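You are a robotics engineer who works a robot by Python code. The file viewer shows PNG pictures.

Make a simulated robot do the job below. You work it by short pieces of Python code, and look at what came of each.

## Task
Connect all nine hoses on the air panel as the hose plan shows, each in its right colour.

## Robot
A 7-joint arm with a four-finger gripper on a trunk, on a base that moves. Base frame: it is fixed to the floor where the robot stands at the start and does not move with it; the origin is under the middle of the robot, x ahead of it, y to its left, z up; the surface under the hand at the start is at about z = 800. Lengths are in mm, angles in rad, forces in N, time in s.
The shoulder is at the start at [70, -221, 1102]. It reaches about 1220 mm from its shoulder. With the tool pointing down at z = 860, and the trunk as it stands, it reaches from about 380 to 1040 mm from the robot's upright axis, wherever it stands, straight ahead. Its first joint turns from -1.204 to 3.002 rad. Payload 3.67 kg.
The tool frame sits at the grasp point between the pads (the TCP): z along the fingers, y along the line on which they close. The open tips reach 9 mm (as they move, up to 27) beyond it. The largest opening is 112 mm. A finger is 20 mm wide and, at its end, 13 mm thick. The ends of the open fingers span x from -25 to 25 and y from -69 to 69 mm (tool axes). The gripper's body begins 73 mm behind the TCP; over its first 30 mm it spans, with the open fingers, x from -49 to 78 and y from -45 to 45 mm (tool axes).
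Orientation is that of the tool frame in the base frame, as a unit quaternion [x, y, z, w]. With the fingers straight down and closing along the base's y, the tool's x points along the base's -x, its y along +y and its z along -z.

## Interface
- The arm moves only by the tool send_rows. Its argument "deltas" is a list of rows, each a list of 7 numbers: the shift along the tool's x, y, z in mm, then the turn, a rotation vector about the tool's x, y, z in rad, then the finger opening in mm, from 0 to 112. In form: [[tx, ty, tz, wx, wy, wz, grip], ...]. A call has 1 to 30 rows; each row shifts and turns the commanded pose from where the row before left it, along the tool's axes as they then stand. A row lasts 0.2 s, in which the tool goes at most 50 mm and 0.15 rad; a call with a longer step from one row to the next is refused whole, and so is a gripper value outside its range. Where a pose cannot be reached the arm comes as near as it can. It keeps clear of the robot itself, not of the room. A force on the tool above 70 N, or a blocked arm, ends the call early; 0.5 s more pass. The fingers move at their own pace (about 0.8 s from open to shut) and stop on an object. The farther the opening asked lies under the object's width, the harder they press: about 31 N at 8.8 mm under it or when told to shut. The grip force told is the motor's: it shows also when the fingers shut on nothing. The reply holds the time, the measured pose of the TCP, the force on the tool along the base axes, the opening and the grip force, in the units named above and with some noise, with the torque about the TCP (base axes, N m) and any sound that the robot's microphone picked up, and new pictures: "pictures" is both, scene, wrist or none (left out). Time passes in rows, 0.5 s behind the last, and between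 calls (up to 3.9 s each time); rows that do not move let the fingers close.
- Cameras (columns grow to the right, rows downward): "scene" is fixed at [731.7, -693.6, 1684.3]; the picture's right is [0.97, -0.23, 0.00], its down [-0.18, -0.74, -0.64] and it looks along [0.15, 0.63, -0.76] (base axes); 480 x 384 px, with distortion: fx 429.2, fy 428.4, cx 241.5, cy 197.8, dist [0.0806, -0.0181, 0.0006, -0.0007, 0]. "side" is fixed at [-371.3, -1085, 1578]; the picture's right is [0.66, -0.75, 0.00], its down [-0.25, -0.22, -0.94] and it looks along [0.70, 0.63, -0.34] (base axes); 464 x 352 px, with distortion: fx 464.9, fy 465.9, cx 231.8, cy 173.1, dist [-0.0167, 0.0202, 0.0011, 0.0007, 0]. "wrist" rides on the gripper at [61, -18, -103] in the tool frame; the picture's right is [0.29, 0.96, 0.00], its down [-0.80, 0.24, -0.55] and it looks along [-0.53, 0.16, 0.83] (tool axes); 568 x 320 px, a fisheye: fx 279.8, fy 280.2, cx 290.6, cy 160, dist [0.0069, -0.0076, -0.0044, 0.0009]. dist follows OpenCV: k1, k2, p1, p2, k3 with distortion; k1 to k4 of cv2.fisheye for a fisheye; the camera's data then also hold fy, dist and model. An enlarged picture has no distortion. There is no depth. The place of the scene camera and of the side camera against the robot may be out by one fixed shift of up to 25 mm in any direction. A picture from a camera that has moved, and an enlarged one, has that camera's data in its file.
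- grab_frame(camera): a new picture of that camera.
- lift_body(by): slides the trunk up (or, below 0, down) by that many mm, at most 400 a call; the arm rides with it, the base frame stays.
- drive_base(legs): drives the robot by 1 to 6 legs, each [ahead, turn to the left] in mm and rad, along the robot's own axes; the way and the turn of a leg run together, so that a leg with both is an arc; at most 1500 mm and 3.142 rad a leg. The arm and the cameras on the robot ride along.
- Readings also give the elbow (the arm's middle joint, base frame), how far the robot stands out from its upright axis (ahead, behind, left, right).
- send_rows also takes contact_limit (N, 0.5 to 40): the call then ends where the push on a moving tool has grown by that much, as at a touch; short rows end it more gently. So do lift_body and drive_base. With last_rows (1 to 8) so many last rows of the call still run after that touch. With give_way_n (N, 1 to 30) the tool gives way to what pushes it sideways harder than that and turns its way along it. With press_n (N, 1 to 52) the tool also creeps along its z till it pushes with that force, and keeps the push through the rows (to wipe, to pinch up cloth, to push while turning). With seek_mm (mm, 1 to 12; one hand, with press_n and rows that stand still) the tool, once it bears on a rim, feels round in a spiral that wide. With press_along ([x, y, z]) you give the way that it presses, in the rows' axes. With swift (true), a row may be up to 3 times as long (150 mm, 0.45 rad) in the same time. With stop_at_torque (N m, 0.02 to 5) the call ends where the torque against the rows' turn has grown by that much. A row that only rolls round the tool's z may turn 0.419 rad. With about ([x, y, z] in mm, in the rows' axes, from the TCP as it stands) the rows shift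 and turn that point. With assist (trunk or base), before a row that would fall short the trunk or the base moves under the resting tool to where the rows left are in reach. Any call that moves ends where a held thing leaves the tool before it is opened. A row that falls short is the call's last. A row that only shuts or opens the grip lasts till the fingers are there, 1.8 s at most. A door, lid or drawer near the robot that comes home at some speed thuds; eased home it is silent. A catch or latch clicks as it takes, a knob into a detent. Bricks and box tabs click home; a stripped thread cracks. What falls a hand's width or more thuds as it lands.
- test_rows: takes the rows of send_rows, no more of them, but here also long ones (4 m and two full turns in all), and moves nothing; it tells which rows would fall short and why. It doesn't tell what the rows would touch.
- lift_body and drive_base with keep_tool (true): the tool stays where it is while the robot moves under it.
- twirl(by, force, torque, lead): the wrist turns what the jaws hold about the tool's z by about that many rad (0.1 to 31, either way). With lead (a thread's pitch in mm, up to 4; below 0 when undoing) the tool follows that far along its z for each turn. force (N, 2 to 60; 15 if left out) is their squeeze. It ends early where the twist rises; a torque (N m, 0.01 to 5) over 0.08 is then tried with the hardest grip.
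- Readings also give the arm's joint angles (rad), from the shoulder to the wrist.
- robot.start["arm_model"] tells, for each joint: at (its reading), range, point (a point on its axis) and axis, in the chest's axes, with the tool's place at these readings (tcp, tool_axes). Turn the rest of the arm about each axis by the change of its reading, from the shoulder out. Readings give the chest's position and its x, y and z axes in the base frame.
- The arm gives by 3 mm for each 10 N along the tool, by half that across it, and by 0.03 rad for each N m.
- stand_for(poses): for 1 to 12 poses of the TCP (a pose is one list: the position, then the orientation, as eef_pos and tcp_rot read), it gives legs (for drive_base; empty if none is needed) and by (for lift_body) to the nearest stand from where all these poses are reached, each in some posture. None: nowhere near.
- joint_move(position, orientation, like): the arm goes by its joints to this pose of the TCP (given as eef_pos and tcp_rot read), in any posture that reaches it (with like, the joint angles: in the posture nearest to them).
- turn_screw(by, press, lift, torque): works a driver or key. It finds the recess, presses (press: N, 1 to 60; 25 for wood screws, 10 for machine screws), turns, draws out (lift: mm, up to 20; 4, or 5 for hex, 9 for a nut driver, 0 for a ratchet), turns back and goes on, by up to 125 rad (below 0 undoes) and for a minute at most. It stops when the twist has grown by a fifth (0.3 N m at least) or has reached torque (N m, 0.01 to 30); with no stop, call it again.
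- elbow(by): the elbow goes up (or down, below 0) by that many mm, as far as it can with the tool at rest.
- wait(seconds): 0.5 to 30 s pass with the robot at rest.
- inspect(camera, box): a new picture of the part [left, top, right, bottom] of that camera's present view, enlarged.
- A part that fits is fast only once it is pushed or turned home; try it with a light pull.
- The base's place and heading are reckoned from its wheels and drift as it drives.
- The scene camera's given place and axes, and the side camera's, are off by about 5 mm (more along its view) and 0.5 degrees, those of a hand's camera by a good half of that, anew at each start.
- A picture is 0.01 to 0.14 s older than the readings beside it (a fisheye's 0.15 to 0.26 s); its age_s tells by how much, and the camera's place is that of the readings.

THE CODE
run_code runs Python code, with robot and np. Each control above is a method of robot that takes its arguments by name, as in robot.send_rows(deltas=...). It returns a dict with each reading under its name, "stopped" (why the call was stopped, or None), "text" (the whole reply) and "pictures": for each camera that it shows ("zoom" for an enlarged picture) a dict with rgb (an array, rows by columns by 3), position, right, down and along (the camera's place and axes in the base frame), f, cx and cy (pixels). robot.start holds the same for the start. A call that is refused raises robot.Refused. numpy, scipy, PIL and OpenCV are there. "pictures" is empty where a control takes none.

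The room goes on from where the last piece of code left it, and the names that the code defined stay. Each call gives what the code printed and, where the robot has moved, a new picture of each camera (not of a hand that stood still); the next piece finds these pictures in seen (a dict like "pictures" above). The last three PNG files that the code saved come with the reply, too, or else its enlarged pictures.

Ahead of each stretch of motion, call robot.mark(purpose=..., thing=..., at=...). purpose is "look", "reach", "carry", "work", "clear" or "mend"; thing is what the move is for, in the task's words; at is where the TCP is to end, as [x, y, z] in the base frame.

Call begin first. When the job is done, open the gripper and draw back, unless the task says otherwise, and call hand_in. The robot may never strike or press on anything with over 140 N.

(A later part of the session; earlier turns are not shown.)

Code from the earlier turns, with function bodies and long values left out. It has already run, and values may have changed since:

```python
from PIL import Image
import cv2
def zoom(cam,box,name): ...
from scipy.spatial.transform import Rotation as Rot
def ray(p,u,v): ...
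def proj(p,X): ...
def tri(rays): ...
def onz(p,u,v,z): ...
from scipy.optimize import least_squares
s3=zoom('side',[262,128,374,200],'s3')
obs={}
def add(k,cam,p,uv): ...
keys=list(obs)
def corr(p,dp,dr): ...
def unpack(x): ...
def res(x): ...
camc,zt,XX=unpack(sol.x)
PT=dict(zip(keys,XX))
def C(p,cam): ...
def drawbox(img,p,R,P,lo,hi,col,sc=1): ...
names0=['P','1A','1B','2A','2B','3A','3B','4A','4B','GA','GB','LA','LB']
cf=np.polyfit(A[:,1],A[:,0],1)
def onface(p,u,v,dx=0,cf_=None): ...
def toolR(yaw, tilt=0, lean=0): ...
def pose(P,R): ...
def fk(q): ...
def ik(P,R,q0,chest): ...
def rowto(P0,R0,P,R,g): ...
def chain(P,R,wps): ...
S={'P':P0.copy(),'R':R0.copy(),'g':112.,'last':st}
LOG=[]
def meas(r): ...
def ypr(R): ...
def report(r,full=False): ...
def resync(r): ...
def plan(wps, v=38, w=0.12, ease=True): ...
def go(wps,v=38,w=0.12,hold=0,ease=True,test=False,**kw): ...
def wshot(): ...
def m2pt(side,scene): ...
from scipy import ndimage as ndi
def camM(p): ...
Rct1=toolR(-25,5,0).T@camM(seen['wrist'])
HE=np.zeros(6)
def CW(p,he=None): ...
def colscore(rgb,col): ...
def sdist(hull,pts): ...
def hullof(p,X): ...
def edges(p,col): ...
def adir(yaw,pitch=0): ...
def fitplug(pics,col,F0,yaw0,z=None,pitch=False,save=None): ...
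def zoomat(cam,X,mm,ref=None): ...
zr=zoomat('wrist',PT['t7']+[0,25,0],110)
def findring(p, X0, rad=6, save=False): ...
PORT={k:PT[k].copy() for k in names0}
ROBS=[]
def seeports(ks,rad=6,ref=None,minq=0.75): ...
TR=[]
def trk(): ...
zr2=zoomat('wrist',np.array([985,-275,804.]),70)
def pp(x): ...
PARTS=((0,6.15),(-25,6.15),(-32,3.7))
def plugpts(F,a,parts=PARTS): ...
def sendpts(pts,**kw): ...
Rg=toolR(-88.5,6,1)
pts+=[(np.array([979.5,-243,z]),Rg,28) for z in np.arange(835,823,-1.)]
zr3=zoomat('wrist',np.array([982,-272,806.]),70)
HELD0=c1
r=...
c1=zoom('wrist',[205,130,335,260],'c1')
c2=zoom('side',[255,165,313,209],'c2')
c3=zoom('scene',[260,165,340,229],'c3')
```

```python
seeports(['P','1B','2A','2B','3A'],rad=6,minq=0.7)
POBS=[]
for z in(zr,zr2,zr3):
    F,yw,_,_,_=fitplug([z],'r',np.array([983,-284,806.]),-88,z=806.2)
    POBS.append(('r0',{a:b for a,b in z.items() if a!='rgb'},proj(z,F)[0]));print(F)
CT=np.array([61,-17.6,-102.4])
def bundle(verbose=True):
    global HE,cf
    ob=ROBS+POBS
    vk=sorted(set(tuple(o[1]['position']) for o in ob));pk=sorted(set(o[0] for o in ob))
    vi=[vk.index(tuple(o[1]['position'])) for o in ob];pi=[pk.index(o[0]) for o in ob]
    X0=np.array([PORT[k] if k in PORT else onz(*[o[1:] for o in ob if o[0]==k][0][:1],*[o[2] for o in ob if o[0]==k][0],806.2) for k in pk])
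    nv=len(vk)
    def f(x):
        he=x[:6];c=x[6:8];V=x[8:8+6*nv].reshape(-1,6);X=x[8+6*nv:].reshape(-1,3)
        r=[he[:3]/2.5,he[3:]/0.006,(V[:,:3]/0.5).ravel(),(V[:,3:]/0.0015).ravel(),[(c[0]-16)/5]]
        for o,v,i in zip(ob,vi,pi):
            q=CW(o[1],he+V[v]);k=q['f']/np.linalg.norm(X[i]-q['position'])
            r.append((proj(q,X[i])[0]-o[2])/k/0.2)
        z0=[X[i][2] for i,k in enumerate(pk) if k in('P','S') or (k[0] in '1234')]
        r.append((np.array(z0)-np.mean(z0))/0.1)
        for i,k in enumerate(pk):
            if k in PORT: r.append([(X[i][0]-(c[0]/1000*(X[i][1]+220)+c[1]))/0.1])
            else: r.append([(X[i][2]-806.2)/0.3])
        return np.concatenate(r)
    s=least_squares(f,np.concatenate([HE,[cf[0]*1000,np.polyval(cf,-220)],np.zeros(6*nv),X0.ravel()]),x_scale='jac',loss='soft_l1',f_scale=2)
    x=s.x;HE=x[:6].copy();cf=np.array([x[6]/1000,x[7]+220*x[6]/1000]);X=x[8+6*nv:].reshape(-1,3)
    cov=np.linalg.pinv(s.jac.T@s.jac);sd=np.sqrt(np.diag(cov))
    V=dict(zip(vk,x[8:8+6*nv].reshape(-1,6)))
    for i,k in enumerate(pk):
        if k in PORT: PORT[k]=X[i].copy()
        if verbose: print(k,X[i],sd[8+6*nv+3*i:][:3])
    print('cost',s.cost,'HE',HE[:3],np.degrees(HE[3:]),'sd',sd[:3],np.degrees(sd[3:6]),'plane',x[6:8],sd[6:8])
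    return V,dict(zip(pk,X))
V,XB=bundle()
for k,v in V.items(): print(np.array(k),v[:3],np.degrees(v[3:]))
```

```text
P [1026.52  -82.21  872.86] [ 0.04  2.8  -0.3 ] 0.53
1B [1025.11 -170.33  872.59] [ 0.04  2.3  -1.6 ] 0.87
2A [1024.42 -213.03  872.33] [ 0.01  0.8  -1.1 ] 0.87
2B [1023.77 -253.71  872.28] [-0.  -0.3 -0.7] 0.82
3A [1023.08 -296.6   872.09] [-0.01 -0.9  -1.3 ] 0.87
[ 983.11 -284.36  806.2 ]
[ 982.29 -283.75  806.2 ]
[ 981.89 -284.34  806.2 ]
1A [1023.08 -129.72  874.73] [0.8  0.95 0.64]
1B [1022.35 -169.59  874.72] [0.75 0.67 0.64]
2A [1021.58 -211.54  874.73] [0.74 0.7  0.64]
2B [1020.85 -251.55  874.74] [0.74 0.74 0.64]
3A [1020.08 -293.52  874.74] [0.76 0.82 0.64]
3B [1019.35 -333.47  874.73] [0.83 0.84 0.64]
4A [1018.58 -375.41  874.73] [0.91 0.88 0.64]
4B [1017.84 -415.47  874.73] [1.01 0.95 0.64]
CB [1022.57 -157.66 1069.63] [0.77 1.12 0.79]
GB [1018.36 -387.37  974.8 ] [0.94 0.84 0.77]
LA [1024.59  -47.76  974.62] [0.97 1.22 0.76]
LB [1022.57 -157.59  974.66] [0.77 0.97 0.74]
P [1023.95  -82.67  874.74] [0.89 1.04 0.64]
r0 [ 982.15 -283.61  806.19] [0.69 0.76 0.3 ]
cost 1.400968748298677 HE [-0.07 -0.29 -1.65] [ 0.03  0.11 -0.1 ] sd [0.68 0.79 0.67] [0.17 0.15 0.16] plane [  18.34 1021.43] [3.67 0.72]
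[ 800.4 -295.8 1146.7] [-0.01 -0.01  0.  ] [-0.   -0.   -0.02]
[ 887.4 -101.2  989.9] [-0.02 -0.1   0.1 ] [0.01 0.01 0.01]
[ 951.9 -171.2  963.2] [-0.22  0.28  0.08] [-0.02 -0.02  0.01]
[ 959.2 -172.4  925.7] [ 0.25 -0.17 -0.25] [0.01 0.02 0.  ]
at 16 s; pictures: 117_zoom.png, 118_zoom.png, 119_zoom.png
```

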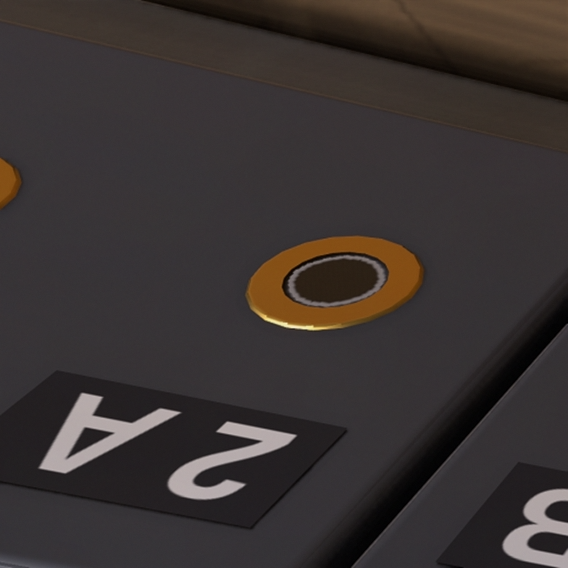

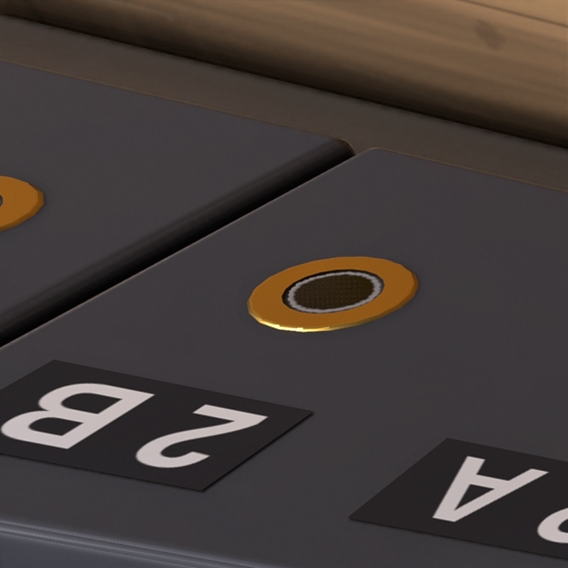

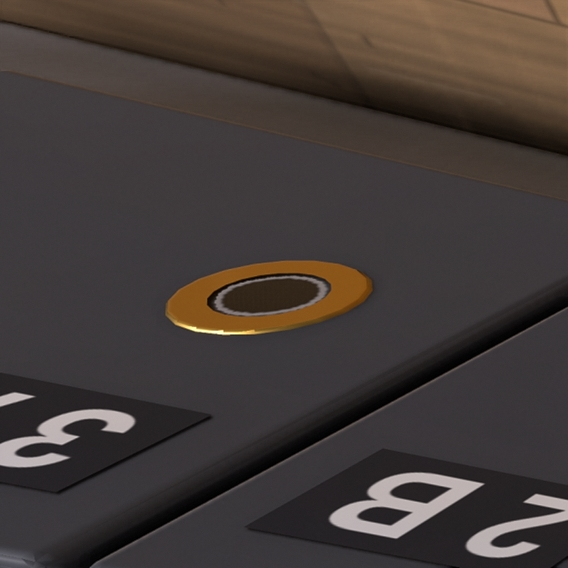

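```python
def CV(p): return CW(p,HE+V.get(tuple(p['position']),np.zeros(6)))
def overlay(p,F,a,extra=()):
    im=p['rgb'].copy()
    for X in(plugpts(F,a),plugpts(F,a,((0,2.75),(15,2.75)))): cv2.polylines(im,[np.round(hullof(p,X)*8).astype(np.int32)],True,(0,255,0),1,cv2.LINE_AA,3)
    for X in extra: cv2.drawMarker(im,tuple(np.round(proj(p,X)[0]).astype(int)),(0,255,255),cv2.MARKER_CROSS,14,1)
    return im
h0=CW(HELD0)
F,yw,_,e,n=fitplug([h0],'r',np.array([981.5,-283.6,806.2]),-88.5,z=806.2);print(F,yw,e,n)
Fc=camM(h0).T@(F-h0['position']);ac=camM(h0).T@adir(yw)
h1=CV(c1);F1=h1['position']+camM(h1)@Fc;a1_=camM(h1)@ac
print('plug now',F1,a1_*100,'port',PORT['P'],'diff',PORT['P']-F1)
print('in cmd tool frame',S['R'].T@(F1-S['P']))
Image.fromarray(np.hstack([overlay(h0,F,adir(yw)),overlay(h1,F1,a1_,[PORT['P'],F1+a1_*(PORT['P'][0]-F1[0])])])).save('m1.png')
```

```text
[ 978.48 -301.32  806.2 ] -100.93129903781623 0.40368202688883703 228
plug now [1017.93  -89.9   872.05] [ 97.33 -22.93   0.04] port [1023.95  -82.67  874.74] diff [6.02 7.23 2.68]
in cmd tool frame [-57.29  -4.96  29.09]
at 16 s; pictures: m1.png
```

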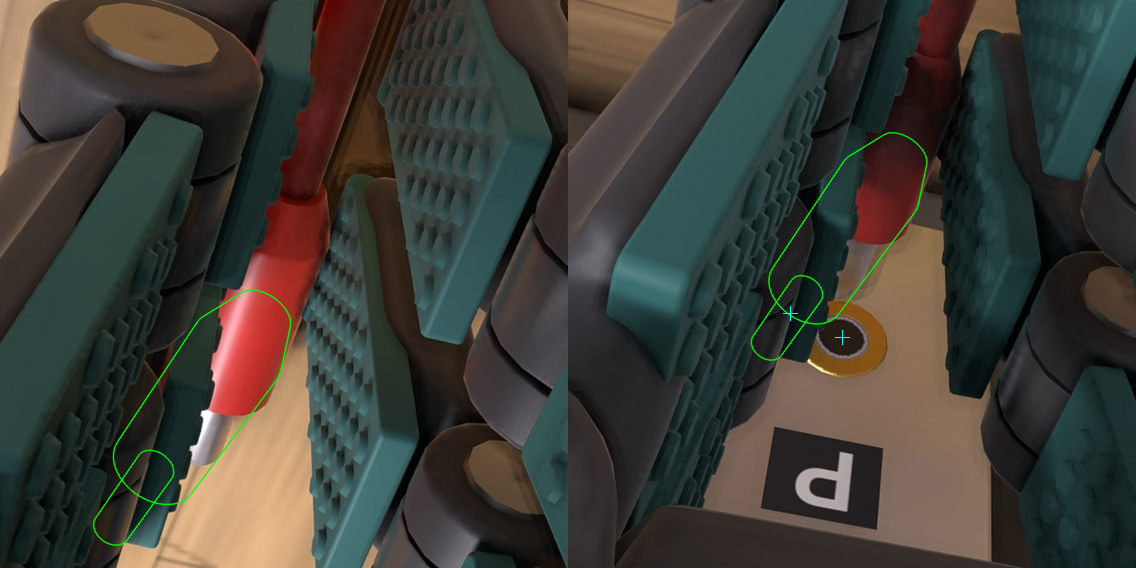

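```python
def freeedges(p,col):
    e=edges(p,col);a=cv2.GaussianBlur(p['rgb'].astype(np.float32),(0,0),0.7)+2
    gm=((a[...,1]-a[...,0])/a.sum(2)>0.08)&(a[...,1]>0.85*a[...,2])
    gm=cv2.morphologyEx(gm.astype(np.uint8),cv2.MORPH_OPEN,np.ones((3,3),np.uint8))
    d=ndi.distance_transform_edt(gm==0);H,Wd=d.shape
    ij=np.clip(np.round(e).astype(int),0,[Wd-1,H-1])
    return e[(d[ij[:,1],ij[:,0]]>5)&(e.min(1)>2)&(e[:,0]<Wd-3)&(e[:,1]<H-3)]
def fitheld(p,col,F0,a0,sig=(3,0.6,0.3,1.0,1.0)):
    # unknown: along, sideways, up, yaw, pitch
    e=freeedges(p,col);s_=np.cross([0,0,1.],a0);s_/=np.linalg.norm(s_);u_=np.cross(a0,s_)
    def FA(x):
        a=a0+s_*np.radians(x[3])+u_*np.radians(x[4]);return F0+a0*x[0]+s_*x[1]+u_*x[2],a/np.linalg.norm(a)
    k=p['f']/np.dot(F0-p['position'],p['along']);x=np.zeros(5)
    for gate,fs in((2.5,0.8),(1.2,.3),(0.7,.15)):
        F,a=FA(x);d=sdist(hullof(p,plugpts(F,a)),e)/k
        t0,t1=proj(p,[F,F-a*25]);w=((e-t0)@(t1-t0))/((t1-t0)@(t1-t0))
        ee=e[(abs(d)<gate)&(w<1.0)][::3]
        s=least_squares(lambda x:np.concatenate([sdist(hullof(p,plugpts(*FA(x))),ee)/k,x/np.array(sig)*0.3]),x,loss='soft_l1',f_scale=fs);x=s.x
    print('held fit',x,'res',round(np.median(abs(s.fun)),3),len(ee))
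    return FA(x)
F,a_=fitheld(h0,'r',np.array([981.0,-283.6,806.2]),adir(-88.5),sig=(3,2,0.1,1,0.2));print(F,a_*100)
Fc=camM(h0).T@(F-h0['position']);ac=camM(h0).T@a_
F1=h1['position']+camM(h1)@Fc;a1_=camM(h1)@ac
print('plug now',F1,a1_*100,'port',PORT['P'],'diff',PORT['P']-F1)
F2,a2_=fitheld(h1,'r',F1,a1_);print(F2,a2_*100)
print('in cmd tool frame',S['R'].T@(F2-S['P']))
Image.fromarray(np.hstack([overlay(h0,F,a_),overlay(h1,F2,a2_,[PORT['P'],F2+a2_*(PORT['P'][0]-F2[0])])])).save('m1.png')
```

```text
held fit [-1.08  1.85 -0.   -0.05  0.01] res 0.043 144
[ 982.82 -282.47  806.2 ] [  2.53 -99.97   0.02]
plug now [999.27 -84.8  872.03] [99.99 -1.54 -0.22] port [1023.95  -82.67  874.74] diff [24.68  2.14  2.7 ]
held fit [-0.06  0.17 -0.    4.89  0.01] res 0.137 139
[999.21 -84.63 872.03] [99.76  6.98 -0.2 ]
in cmd tool frame [-38.59   0.02  27.15]
at 16 s; pictures: m1.png
```

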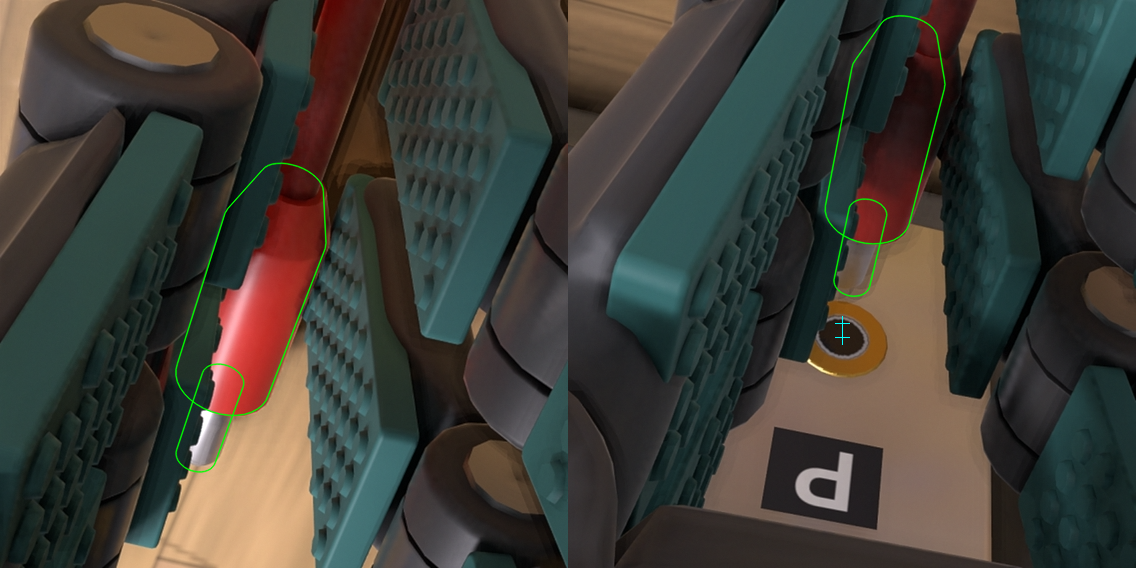

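```python
AX=np.array([1,-cf[0],0]);AX/=np.linalg.norm(AX)
Ri=toolR(-1.05,6,0)
Pfl=S['P']+(PORT['P']-F1)   # TCP when plug body is flush
print(Pfl)
robot.mark(purpose='work',thing='red hose, push stem into port P',at=Pfl.tolist())
ds=[-21,-17,-14,-12,-10.5,-9,-7.5,-6,-4.5,-3,-1.5,0,1,2]
lat=S['P']-(Pfl-AX*24.7)
pts=[(Pfl+AX*d+lat*w,Ri,0) for d,w in zip(ds,[.55,.15]+[0]*20)]
r=sendpts(pts,contact_limit=12)
print(r['text'])
p=wshot()
c1=zoom('wrist',[205,130,335,260],'c1')
c3=zoom('scene',[270,165,350,229],'c3')
```

```text
[982.68 -81.86 897.7 ]
t 19.3 P [978.1 -82.4 898.4] ypr [-1.73  5.85 -0.26] err [-6.58 -0.5   0.7 ] F [0.3, -2.3, 0.2] T [-0.06, -0.02, -0.1] gap 12.4 gf 30.8 stop stopped in row 13: the force on the tool changed by as much as was asked; the commanded pose now lies on the row's line, as far along as the tool got ["joints allow a turn about the tool's z of: [1.047, -4.014]", "stopped in row 13: the force on the tool changed by as much as was asked; the commanded pose now lies on the row's line, as far along as the tool got"]
clock: 19.3
eef_pos: [978.1, -82.4, 898.4]
tcp_rot: [0.015, 0.999, -0.003, 0.051]
force: [0.3, -2.3, 0.2]
ft_torque: [-0.06, -0.02, -0.1]
finger_gap: 12.4
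grasp_force: 30.8
joint angles: [2.372, -0.101, 0.169, 1.628, -0.119, -0.644, 0.311]
elbow: [616.5, -164.7, 1446.7]
joints allow a turn about the tool's z of: [1.047, -4.014]
trunk travel left (down, up): [-550.0, 290.0]
robot x, y, heading: [158.7, -0.4, -0.001]
stands out: [862.0, 280.0, 300.0, 300.0]
chest position: [159.2, -0.3, 1100.9]
chest axes: [[1.0, 0.0011, -0.0002], [-0.0011, 1.0, 0.0004], [0.0002, -0.0004, 1.0]]
stopped in row 13: the force on the tool changed by as much as was asked; the commanded pose now lies on the row's line, as far along as the tool got
at 19 s; pictures: scene, wrist, side, c1.png, c3.png
```

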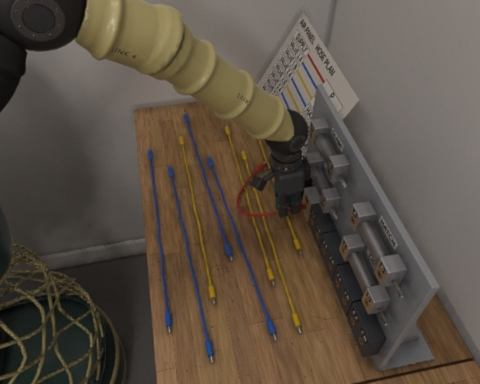

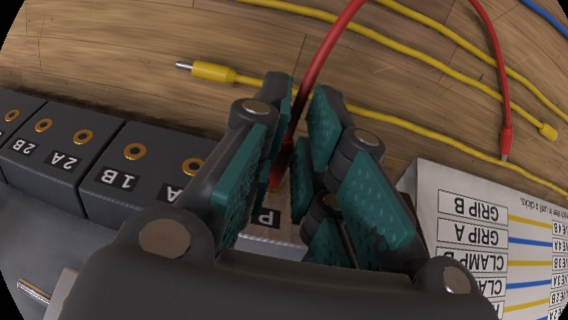

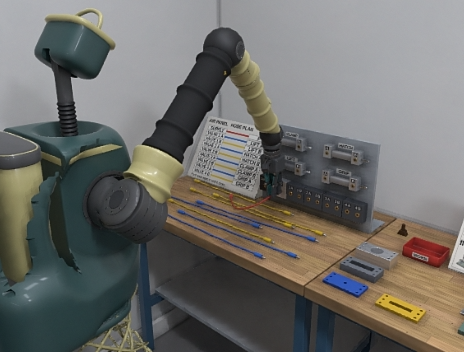

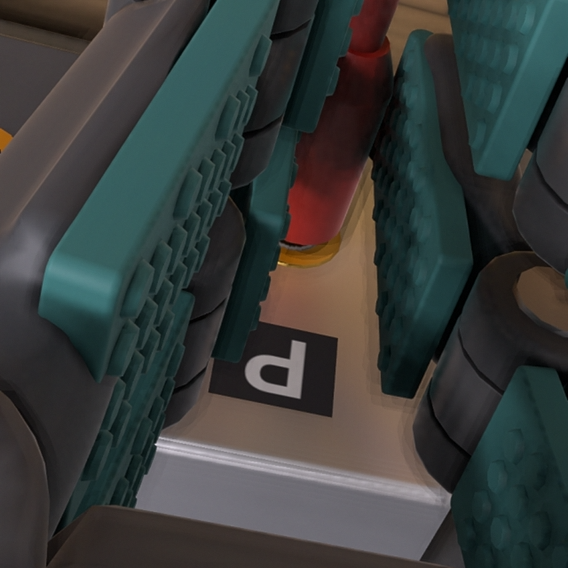

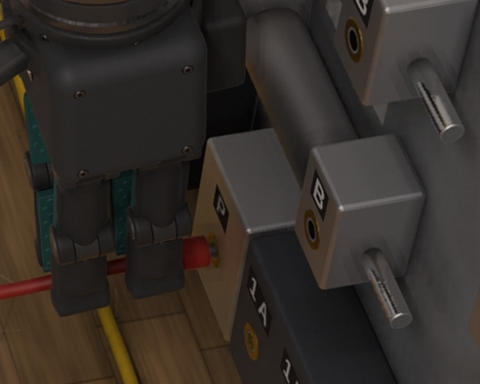

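```python
h1=CW(c1);Fn=h1['position']+camM(h1)@Fc;print(Fn,PORT['P']-Fn)
S['P']=Pfl+AX*(-4)
pts=[(Pfl+AX*d,Ri,0) for d in(-2.5,-1,0.5,2,3,4,5,6)]
r=sendpts(pts,contact_limit=30)
print(r['text'])
c1=zoom('wrist',[205,130,335,260],'c1')
c3=zoom('scene',[270,165,350,229],'c3')
h1=CW(c1);Fn=h1['position']+camM(h1)@Fc;print(Fn,PORT['P']-Fn)
```

```text
[1018.94  -83.98  875.51] [ 5.01  1.31 -0.78]
t 21.0 P [983.  -82.6 897.5] ypr [-1.49  5.16 -0.05] err [-5.68 -0.63 -0.2 ] F [-18.5, -4.6, 0.7] T [-0.13, 0.35, -0.21] gap 12.4 gf 30.4 stop None ["joints allow a turn about the tool's z of: [1.047, -4.014]", 'heard: snap']
clock: 21.0
eef_pos: [983.0, -82.6, 897.5]
tcp_rot: [0.013, 0.999, -0.001, 0.045]
force: [-18.5, -4.6, 0.7]
ft_torque: [-0.13, 0.35, -0.21]
finger_gap: 12.4
grasp_force: 30.4
joint angles: [2.36, -0.094, 0.171, 1.606, -0.119, -0.667, 0.302]
elbow: [621.5, -169.1, 1443.4]
joints allow a turn about the tool's z of: [1.047, -4.014]
trunk travel left (down, up): [-550.0, 290.0]
robot x, y, heading: [158.5, -0.4, -0.001]
stands out: [869.0, 280.0, 300.0, 300.0]
chest position: [158.3, -0.5, 1100.0]
chest axes: [[1.0, 0.0009, 0.001], [-0.0009, 1.0, 0.0006], [-0.001, -0.0006, 1.0]]
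heard: snap
[1023.66  -83.42  877.01] [ 0.3   0.76 -2.27]
at 21 s; pictures: scene, wrist, side, c1.png, c3.png
```

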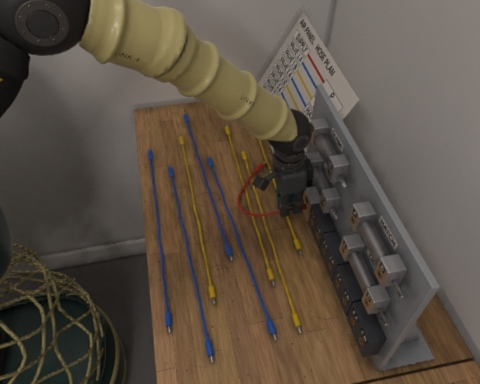

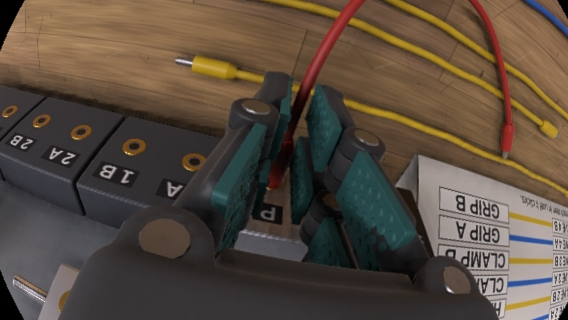

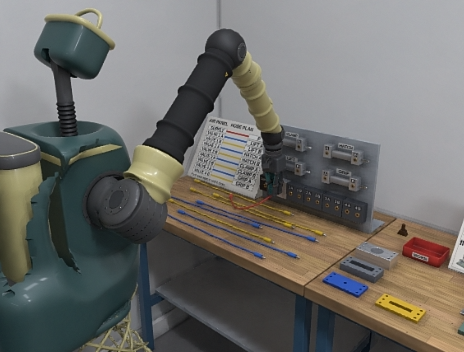

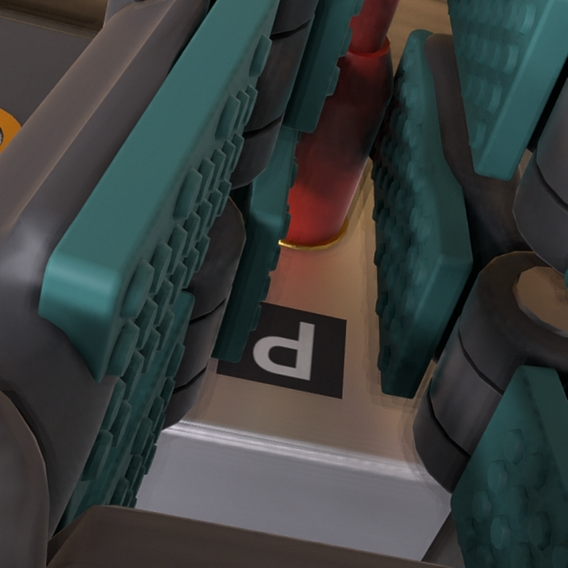

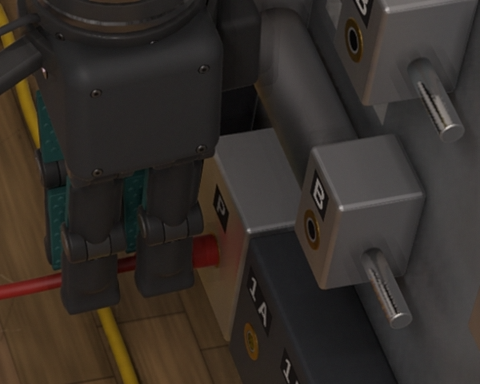

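```python
robot.mark(purpose='work',thing='red hose in port P, light pull',at=(Pfl-AX*2).tolist())
r=sendpts([(Pfl+AX*d,Ri,0) for d in(2,-2,-2,-2)])
z=zoomat('scene',PORT['P'],90)
```

```text
t 22.1 P [982.4 -83.1 896.9] ypr [-1.48  6.19  0.19] err [ 1.72 -1.27 -0.8 ] F [5.5, -3.7, 0.9] T [-0.06, -0.12, -0.18] gap 12.4 gf 30.3 stop None ['mean force: [4.03, -4.6, -0.33]', "joints allow a turn about the tool's z of: [1.047, -4.014]"]
at 22 s; pictures: scene, wrist, side, 130_zoom.png
```

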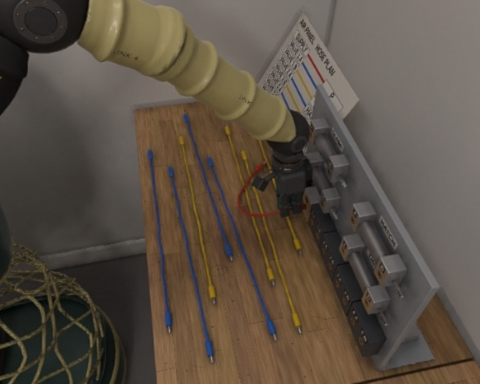

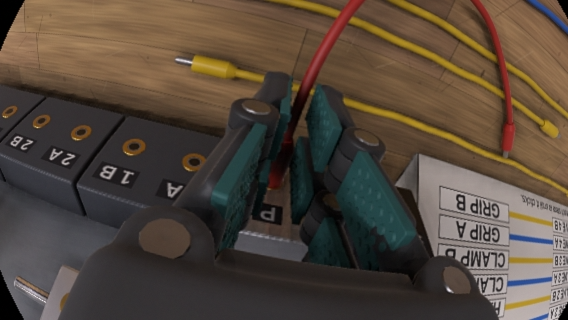

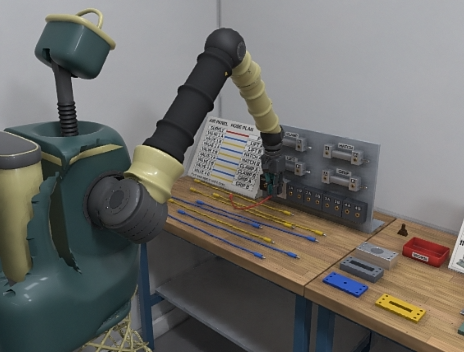

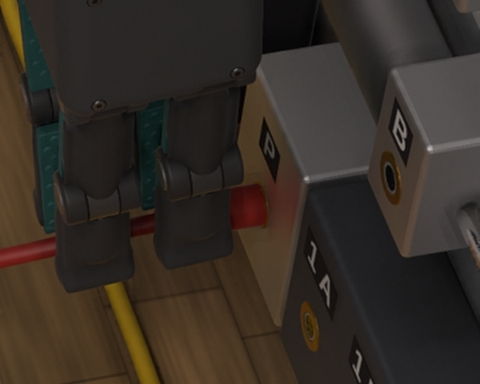

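```python
seeports(['1B','2A','2B','3A'],rad=4,minq=0.7)
V,XB=bundle(False)
c1=zoom('wrist',[205,130,335,260],'c1');h1=CV(c1)
Fn=h1['position']+camM(h1)@Fc;print('pred',Fn,'port',PORT['P'],'diff',PORT['P']-Fn)
print('port in cam',camM(h1).T@(PORT['P']-h1['position']),Fc)
def locate(col,uv,yaw,cam='wrist',mm=80,save='f1.png'):
    p=CV(seen[cam]) if cam=='wrist' else C(seen[cam],cam)
    X=onz(p,*uv,806.2);z=zoomat(cam,X,mm);z=CV(z) if cam=='wrist' else C(z,cam)
    F,yw,_,e,n=fitplug([z],col,X+adir(yaw)*14,yaw,z=806.2,save=save);print('plug',F,round(yw,1),round(e,2),n);return F,yw
print(onz(CV(seen['wrist']),509,124,806),onz(CV(seen['wrist']),507,150,806))
F,yw=locate('r',(508,137),20)
```

```text
1B [1022.35 -169.49  875.52] [0.  0.1 0.8] 0.9
2A [1021.59 -210.94  875.63] [0.01 0.6  0.9 ] 0.89
2B [1020.88 -250.45  875.64] [0.02 1.1  0.9 ] 0.89
3A [1020.11 -291.82  875.74] [0.03 1.7  1.  ] 0.91
cost 3.130076602913883 HE [ 0.42 -0.35 -1.59] [-0.01  0.04 -0.08] sd [0.58 0.76 0.62] [0.16 0.14 0.15] plane [  18.59 1021.84] [3.5  0.67]
pred [1024.05  -83.23  875.06] port [1024.4   -82.65  874.63] diff [ 0.35  0.59 -0.43]
port in cam [-10.84  12.3  164.68] [-11.33  12.18 164.05]
[959.56 123.43 806.  ] [985.33 145.29 806.  ]
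plug [982.66 141.2  806.2 ] 36.5 0.08 366
at 22 s; pictures: c1.png, f1.png
```

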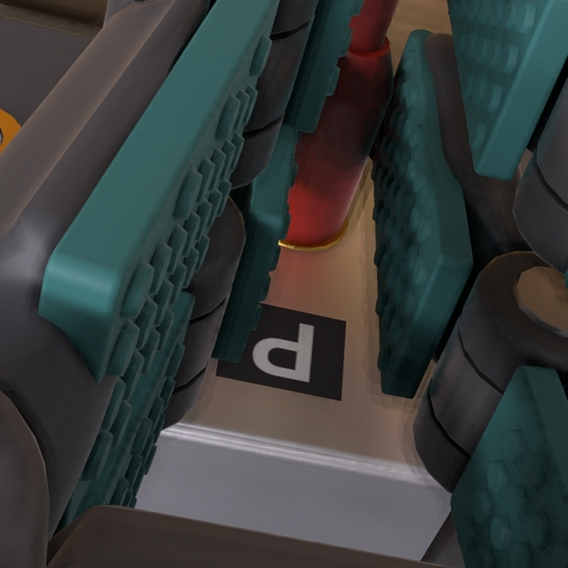

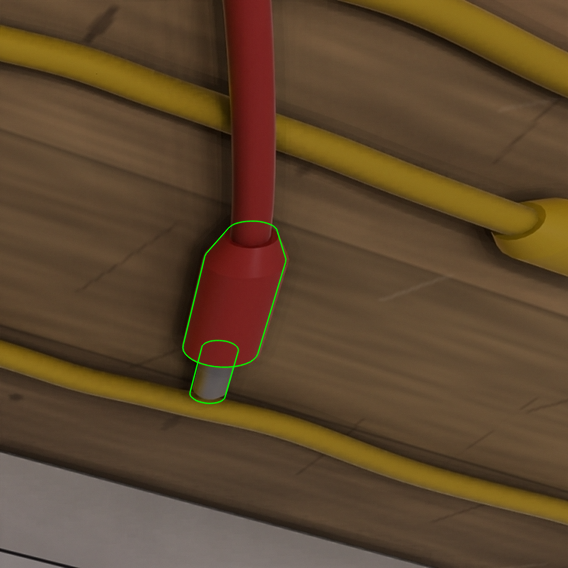

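```python
for k,src in(('CA','LA'),('HB','GB')): PORT[k]=PORT[src]+[0,0,95]
PORT['GA']=PORT['GB']+np.array([cf[0]*110,110,0]);PORT['HA']=PORT['GA']+[0,0,95]
y=PORT['P'][1]+79;PORT['S']=np.array([np.polyval(cf,y),y,PORT['P'][2]])
# refit with the first pictures of the fixed cameras
pairs={'side':[], 'scene':[]}
for k in names0:
    for cam,p,uv in obs[k]:
        if cam=='side': pairs['side'].append((p,uv,PORT[k]))
for k,uv in {'CA':(55,81),'CB':(152,104),'HA':(268,132),'HB':(385,160)}.items(): pairs['side'].append((s3,uv,PORT[k]))
for k in('GA','GB','HA','HB','4B','4A','3B','3A','2B','2A','1B','LB','CB'):
    z=zoomat('scene',PORT[k],60);uv,X,q,im=findring(C(z,'scene'),PORT[k],7);print(k,X-PORT[k],round(q,2))
    if q>0.7: pairs['scene'].append((z,uv,PORT[k]))
tk=[k for k in keys if k[0] in'tf']
T7=XB.get('r0',np.array([982.15,-283.6,806.2]))+adir(-88.5)*15
def f(x):
    c={'side':(x[0:3],x[3:6]),'scene':(x[6:9],x[9:12])};X=x[12:].reshape(-1,2);r=[]
    for cam in c:
        r+=[(c[cam][0]-camc[cam][0])/8,c[cam][1]/0.009]
        for p,uv,P in pairs[cam]: r.append((proj(corr(p,*c[cam]),P)[0]-uv)/0.8)
    for k,P in zip(tk,X):
        for cam,p,uv in obs[k]:
            if cam in c: r.append((proj(corr(p,*c[cam]),np.append(P,806.2))[0]-uv)/1.0)
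        if k=='t7': r.append((P-T7[:2])/0.7)
    return np.concatenate(r)
s=least_squares(f,np.concatenate([*camc['side'],*camc['scene'],np.array([PT[k][:2] for k in tk]).ravel()]),x_scale='jac',loss='soft_l1')
camc['side']=(s.x[:3],s.x[3:6]);camc['scene']=(s.x[6:9],s.x[9:12]);print(s.cost,s.x[:3],np.degrees(s.x[3:6]),s.x[6:9],np.degrees(s.x[9:12]))
for k,P in zip(tk,s.x[12:].reshape(-1,2)): print(k,P,P-PT[k][:2]);PT[k]=np.append(P,806.2)
X=F-adir(36)*14
pw=CV(zoomat('wrist',X,90));psc=C(zoomat('scene',X,110),'scene');psd=C(zoomat('side',X,110),'side')
print(fitplug([pw,psc,psd],'r',F,30,pitch=True,save='f1.png'))
```

```text
GA [-0.04 -2.2   1.3 ] 0.3
GB [-0.02 -0.9   1.6 ] 0.3
HA [-0.04 -2.4   0.6 ] 0.26
HB [-0.02 -1.    1.2 ] 0.29
4B [-0.13 -7.1   7.5 ] 0.18
4A [-0.14 -7.5   7.5 ] 0.18
3B [-0.14 -7.5   7.5 ] 0.26
3A [-0.14 -7.5   7.5 ] 0.3
2B [-0.14 -7.5   7.5 ] 0.2
2A [-0.14 -7.5   7.5 ] 0.24
1B [-0.14 -7.5   7.5 ] 0.22
LB [-0.06 -3.3   1.2 ] 0.3
CB [-0.07 -3.5   0.8 ] 0.22
14.458490856490652 [  2.38  12.36 -15.64] [-0.1   0.25  0.25] [ -2.5   14.49 -13.19] [0.15 0.06 0.12]
t0 [ 666.61 -287.39] [-3.45  0.81]
t1 [ 741.94 -367.35] [-2.67  1.89]
t2 [ 768.94 -246.53] [-3.12  1.05]
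t3 [ 828.96 -147.86] [-3.78  0.74]
t4 [ 876.11 -353.72] [-3.24  1.62]
t5 [ 906.66 -233.42] [-3.83  1.53]
t6 [ 929.68 -350.41] [-3.82  2.03]
t7 [ 982.75 -299.13] [-3.86  2.07]
t8 [ 992.46 -169.39] [-3.33  1.7 ]
f0 [677.11 253.53] [-4.66 -1.88]
f1 [725.65 174.5 ] [-4.31 -0.51]
f2 [773.83 294.64] [-4.66 -1.4 ]
f3 [802.3  392.21] [-4.85 -1.51]
f4 [839.81 186.36] [-4.69 -0.61]
f5 [915.15 307.73] [-5.21 -0.85]
f6 [939.04 190.43] [-5.05 -0.39]
f7 [971.6   82.92] [-4.85  0.26]
f8 [1001.12  370.91] [-5.8  -1.14]
(array([984.15, 144.92, 803.66]), np.float64(32.75872217979106), np.float64(4.524275272462634), np.float64(0.2820753319308063), 581)
at 22 s; pictures: none, as the robot has not moved
```

View /workdir/runs/start0/f1.png

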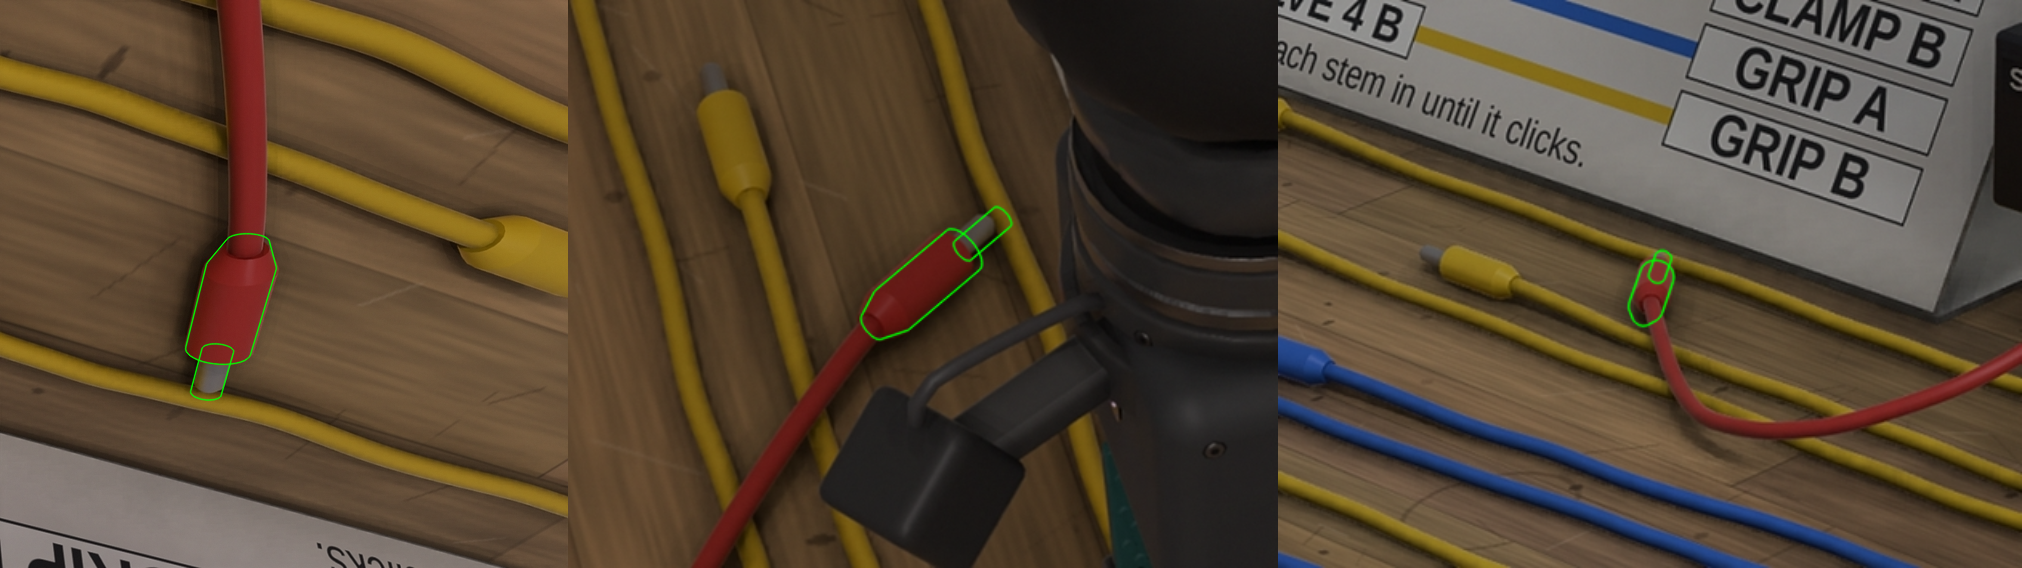

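```python
FCAL=camM(h1).T@(PORT['P']-h1['position'])
pw0=pw
def release(nxt,purpose_thing,gap=25,v=38,up=32,back=12):
    # open, rise off the plug and flow on through the waypoints nxt
    P=S['P'].copy();a=ypr(S['R']);up_=-S['R'][:,2];up_=up_-AX*(up_@AX);up_/=np.linalg.norm(up_)
    robot.mark(purpose='clear',thing=purpose_thing,at=(P-AX*back+up_*up).tolist())
    pts=[(P+AX*1.5,S['R'],gap),(P+AX*1.0,S['R'],gap)]
    rows=chain(S['P'],S['R'],pts);S['P'],S['g']=pts[-1][0],gap
    rows2,pts2=plan([(P-AX*back+up_*up,a,gap)]+nxt,v=v)
    rows+=rows2;assert len(rows)<=30,len(rows)
    t=robot.test_rows(deltas=rows)['text']
    if 'every row' not in t: S['P']=P;print(t);raise RuntimeError('short')
    r=robot.send_rows(deltas=rows);S['P'],S['R'],S['g']=pts2[-1];report(r);LOG.append(r['text']);return r
hov=np.append((F-adir(35)*38)[:2],875)
r=release([((945,0,935),(15,4,0),28),(hov,(35,2,0),28)],'red hose at P, on to its other plug')
X=F-adir(36)*14;p=trk()
pw=CW(zoomat('wrist',X,90,p))
print(fitplug([pw],'r',F,35,z=806.2))
print(fitplug([pw0,pw],'r',F,35,pitch=True,save='f1.png'))
```

```text
t 24.9 P [952.7 119.7 874.2] ypr [34.92  2.02  0.32] err [ 1.17  0.29 -0.8 ] F [-0.5, 0.0, 0.8] T [-0.01, 0.02, -0.04] gap 28.1 gf 0.0 stop None ["joints allow a turn about the tool's z of: [0.524, -3.491]"]
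cam in cmd frame [  60.24  -20.92 -102.06] rot [-0.2   0.18  0.07]
(array([983.28, 141.33, 806.2 ]), np.float64(38.50786864084088), np.float64(0.0), np.float64(0.17206290441278543), 468)
(array([982.5 , 140.58, 806.86]), np.float64(38.426602111043245), np.float64(-1.5858132096807644), np.float64(0.15044428215878097), 786)
at 25 s; pictures: scene, wrist, side, f1.png
```

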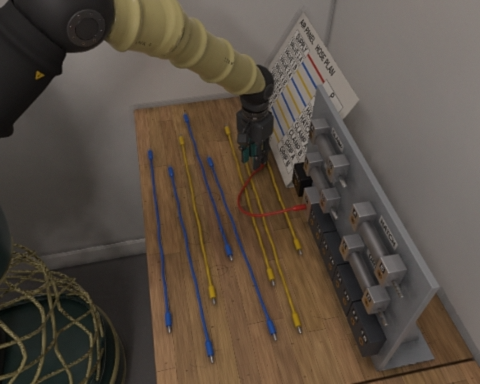

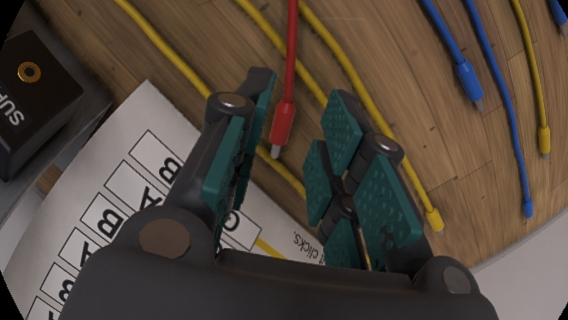

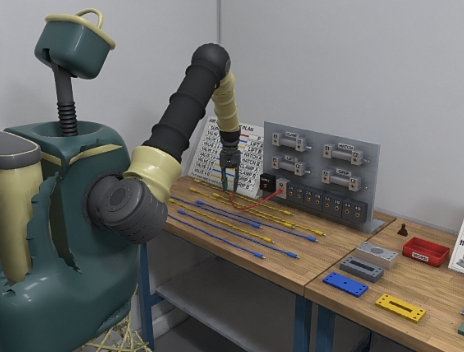

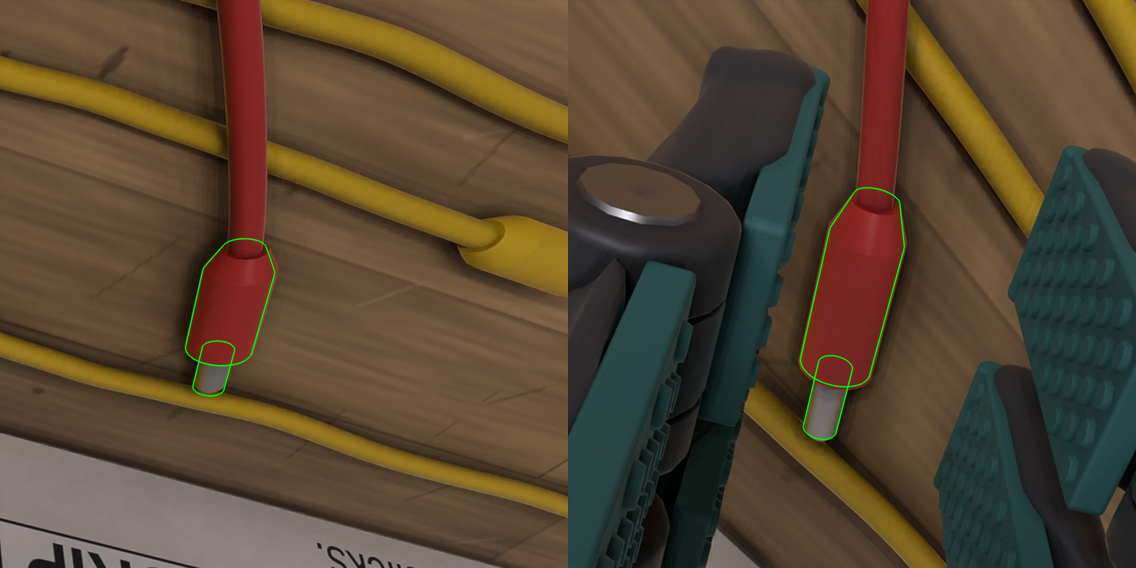

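```python
# camera mount in the commanded tool frame
Rs=[];A_=[];b_=[]
for cP,cR,pos,M,mP,mR in TR:
    q=CW({'position':pos,'right':M[:,0],'down':M[:,1],'along':M[:,2]})
    Rs.append(mR.T@camM(q));A_.append(cR.T@(q['position']-cP-np.array([1.1,0.3,0])))
RCT=Rot.from_matrix(np.array(Rs)).mean().as_matrix();CT=np.mean(A_,0);print(CT,np.std(A_,0))
FT=CT+RCT@FCAL;print('plug front in tool',FT, 'level frame',toolR(0,6,0)@FT)
def CC(p):
    # wrist picture placed by the commanded position, turned as the readings say
    q=CW(p);Rm=Rot.from_matrix(np.array([camM(q)@RCT.T,meas(S['last'])[1]])).mean().as_matrix()
    q['position']=S['P']+Rm@CT;q['right'],q['down'],q['along']=(Rm@RCT).T;return q
def refine(pics,col,F,yaw,pitch=0,free=(0,1,3),prior=None,save=None,win=(1.5,0.8,0.6)):
    x=np.array([*F,yaw,pitch],float);free=list(free);x0=x.copy()
    scs=[colscore(p['rgb'],col) for p in pics];gms=[]
    for p in pics:
        a=cv2.GaussianBlur(p['rgb'].astype(np.float32),(0,0),0.7)+2
        gms.append(cv2.dilate((((a[...,1]-a[...,0])/a.sum(2)>0.08)&(a[...,1]>0.85*a[...,2])).astype(np.uint8),np.ones((7,7),np.uint8)))
    for wn in win:
        sel=[]
        for p,sc,gm in zip(pics,scs,gms):
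            a=adir(x[3],x[4]);k=p['f']/np.dot(x[:3]-p['position'],p['along']);H=hullof(p,plugpts(x[:3],a))
            Hc=np.vstack([H,H[:1]]);L=np.concatenate([[0],np.cumsum(np.linalg.norm(np.diff(Hc,axis=0),axis=1))]);t=np.linspace(0,L[-1],200,endpoint=False)
            Q=np.stack([np.interp(t,L,Hc[:,0]),np.interp(t,L,Hc[:,1])],1);T=np.roll(Q,-1,0)-np.roll(Q,1,0);N=np.stack([T[:,1],-T[:,0]],1);N/=np.linalg.norm(N,axis=1)[:,None]
            if (N*(Q-Q.mean(0))).sum()<0:N=-N
            ds=np.arange(-wn*k-1.5,wn*k+1.5,0.25);G=Q[:,None]+N[:,None]*ds[None,:,None]
            pr=ndi.map_coordinates(sc,[G[...,1],G[...,0]],order=1,mode='nearest');g=pr[:,:-8]-pr[:,8:];j=g.argmax(1);I=np.arange(200)
            e=G[I,j+4];ok=(g[I,j]>0.035)&(pr[I,j]>-0.03)&(ndi.map_coordinates(gm,[e[:,1],e[:,0]],order=0,mode='constant',cval=1)==0)
            sel.append((e[ok],k))
        def f(y):
            xx=x.copy();xx[free]=y
            r=[sdist(hullof(p,plugpts(xx[:3],adir(xx[3],xx[4]))),e)/k for p,(e,k) in zip(pics,sel)]
            if prior is not None: r.append((y-x0[free])/np.array(prior)*0.3)
            return np.concatenate(r)
        s=least_squares(f,x[free],loss='cauchy',f_scale=0.2);x[free]=s.x
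    if save: Image.fromarray(np.hstack([cv2.resize(overlay(p,x[:3],adir(x[3],x[4])),(int(p['rgb'].shape[1]*568/p['rgb'].shape[0]),568)) for p in pics])).save(save)
    print('refined',x,'res',round(np.median(abs(s.fun)),3),[len(e) for e,k in sel]);return x[:3].copy(),x[3],x[4]
def ortho(p,F,yaw,D=42,gap=28,z=803,half=80,k=3.5,off=0):
    a=adir(yaw);l=np.array([-a[1],a[0],0]);g=np.arange(-half*k,half*k)/k;U,Vv=np.meshgrid(g,g);c=np.append(F[:2],z)-a*30
    X=c+np.outer(-Vv.ravel(),a)+np.outer(-U.ravel(),l);uv=proj(p,X).astype(np.float32).reshape(len(g),len(g),2)
    im=np.clip(cv2.remap(p['rgb'],uv[...,0],uv[...,1],cv2.INTER_LINEAR)*1.4,0,255).astype(np.uint8)
    for s0,s1 in((-D+7.7,-D+27.7),(-D-22.2,-D-2.2)):
        for sg in(1,-1):
            cv2.rectangle(im,(int((half-off-sg*gap/2)*k),int((half-30-s0)*k)),(int((half-off-sg*(gap/2+13))*k),int((half-30-s1)*k)),(255,255,255),1)
    return im
zz=zoomat('wrist',X,90,p);pc=CC(zz)
refine([pw0,pw],'r',np.array([982.5,140.6,806.5]),38.4,-2,free=(0,1,2,3,4))
F,yw,pt=refine([pc],'r',np.array([981,142,806.2]),38.4,-2,free=(0,1,3,4),save='f1.png',win=(3,1.5,.8,.6))
Image.fromarray(np.hstack([ortho(CC(zoomat('wrist',X,170,p)),F,yw,D=36),ortho(pw0,F,yw,D=36)])).save('m1.png')
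```

```text
[  62.5   -18.11 -103.48] [0.45 1.2  0.43]
plug front in tool [-37.78   0.96  26.79] level frame [ 40.37   0.96 -22.69]
refined [982.22 140.35 807.    38.41  -2.13] res 0.095 [182, 147]
refined [981.45 143.27 806.2   38.13   4.79] res 0.141 [172]
at 25 s; pictures: f1.png, m1.png
```

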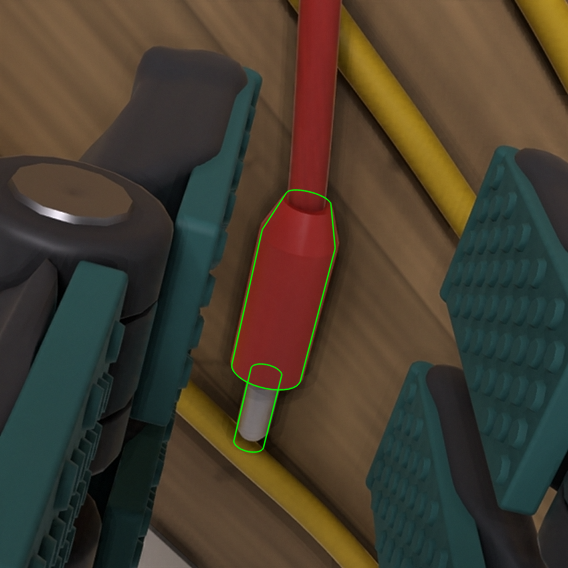

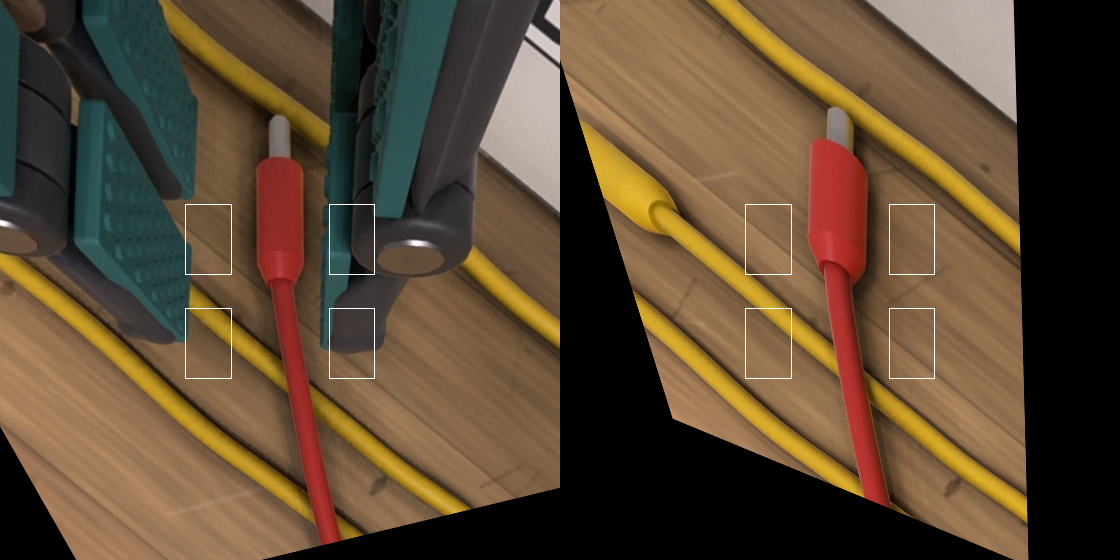

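```python
CT=np.array([61.1,-19.07,-103.48]);FT=CT+RCT@FCAL;print(FT)
pc=CC(zz)
F,yw,pt=refine([pc],'r',np.array([981.5,142.5,806.5]),38.4,-2.5,free=(0,1,3),win=(3,1.5,.8,.6))
H={}
def grasp(F,yaw,col,pitch=0,tilt=6,D=42,z=828.8,gap=26,off=0,lean=0,name=''):
    a=adir(yaw);l=np.array([-a[1],a[0],0]);R=toolR(yaw,tilt,lean)
    Pg=np.append((F-a*D+l*(off-np.sin(np.radians(lean))*23))[:2],z)
    robot.mark(purpose='reach',thing=name,at=Pg.tolist())
    rows,pts=plan([(Pg+[0,0,16],(yaw,tilt,lean),gap),(Pg+[0,0,2.5],(yaw,tilt,lean),gap)],v=14)
    pts+=[(Pg+[0,0,1.2],R,gap),(Pg+[0,0,.6],R,min(gap,17)),(Pg,R,0),(Pg,R,0),(Pg,R,0)]
    r=sendpts(pts)
    fz=r['mean force'][2] if 'mean force' in r else r['force'][2]
    Pa=Pg+[0,0,max(0,fz)*0.3]
    Ft=R.T@(F-l*(l@(F-Pg))+l*np.sin(np.radians(lean))*23-Pa);Ft[1]=0
    H.update(Ft=Ft,at=R.T@adir(yaw,pitch),col=col,rel=tilt-pitch)
    print('planned Ft',Ft)
    return r
def checkheld(save='f2.png',sig=(3,0.4,0.05)):
    p=wshot();Fw=S['P']+S['R']@H['Ft'];zz=zoomat('wrist',Fw,62,p);q=CC(zz)
    Rm=camM(q)@RCT.T;Fw=S['P']+Rm@H['Ft'];aw=Rm@H['at']
    yaw=np.degrees(np.arctan2(aw[1],aw[0]));pit=np.degrees(np.arcsin(aw[2]))
    F2,y2,_=refine([q],H['col'],Fw,yaw,pit,free=(0,1,3),prior=(3,3,0.5),save=save,win=(2.5,1.2,.6))
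    Ft=Rm.T@(F2-S['P']);print('seen Ft',Ft,'diff',Ft-H['Ft'],'dyaw',round(y2-yaw,2));return Ft,q
r=grasp(F,yw,'r',pitch=-2.5,tilt=-3,D=36,z=831.0,gap=24,name='red hose, second plug')
Ft,q=checkheld()
c2=zoomat('side',F-adir(yw)*25,110)
```

```text
[-39.18  -0.    26.79]
refined [982.4  142.63 806.5   38.6   -2.5 ] res 0.356 [151]
t 27.5 P [954.9 121.5 831.2] ypr [38.42 -2.82  0.26] err [0.63 1.33 0.2 ] F [1.7, 0.0, 2.4] T [0.04, -0.05, -0.03] gap 12.8 gf 31.1 stop None ['mean force: [0.85, -0.4, 2.76]', "joints allow a turn about the tool's z of: [0.524, -3.491]"]
planned Ft [-37.28   0.    23.41]
refined [982.63 142.64 805.78  38.68  -2.33] res 0.059 [58]
seen Ft [-37.39  -0.15  23.4 ] diff [-0.11 -0.15 -0.01] dyaw 0.21
at 28 s; pictures: scene, wrist, side, f2.png
```

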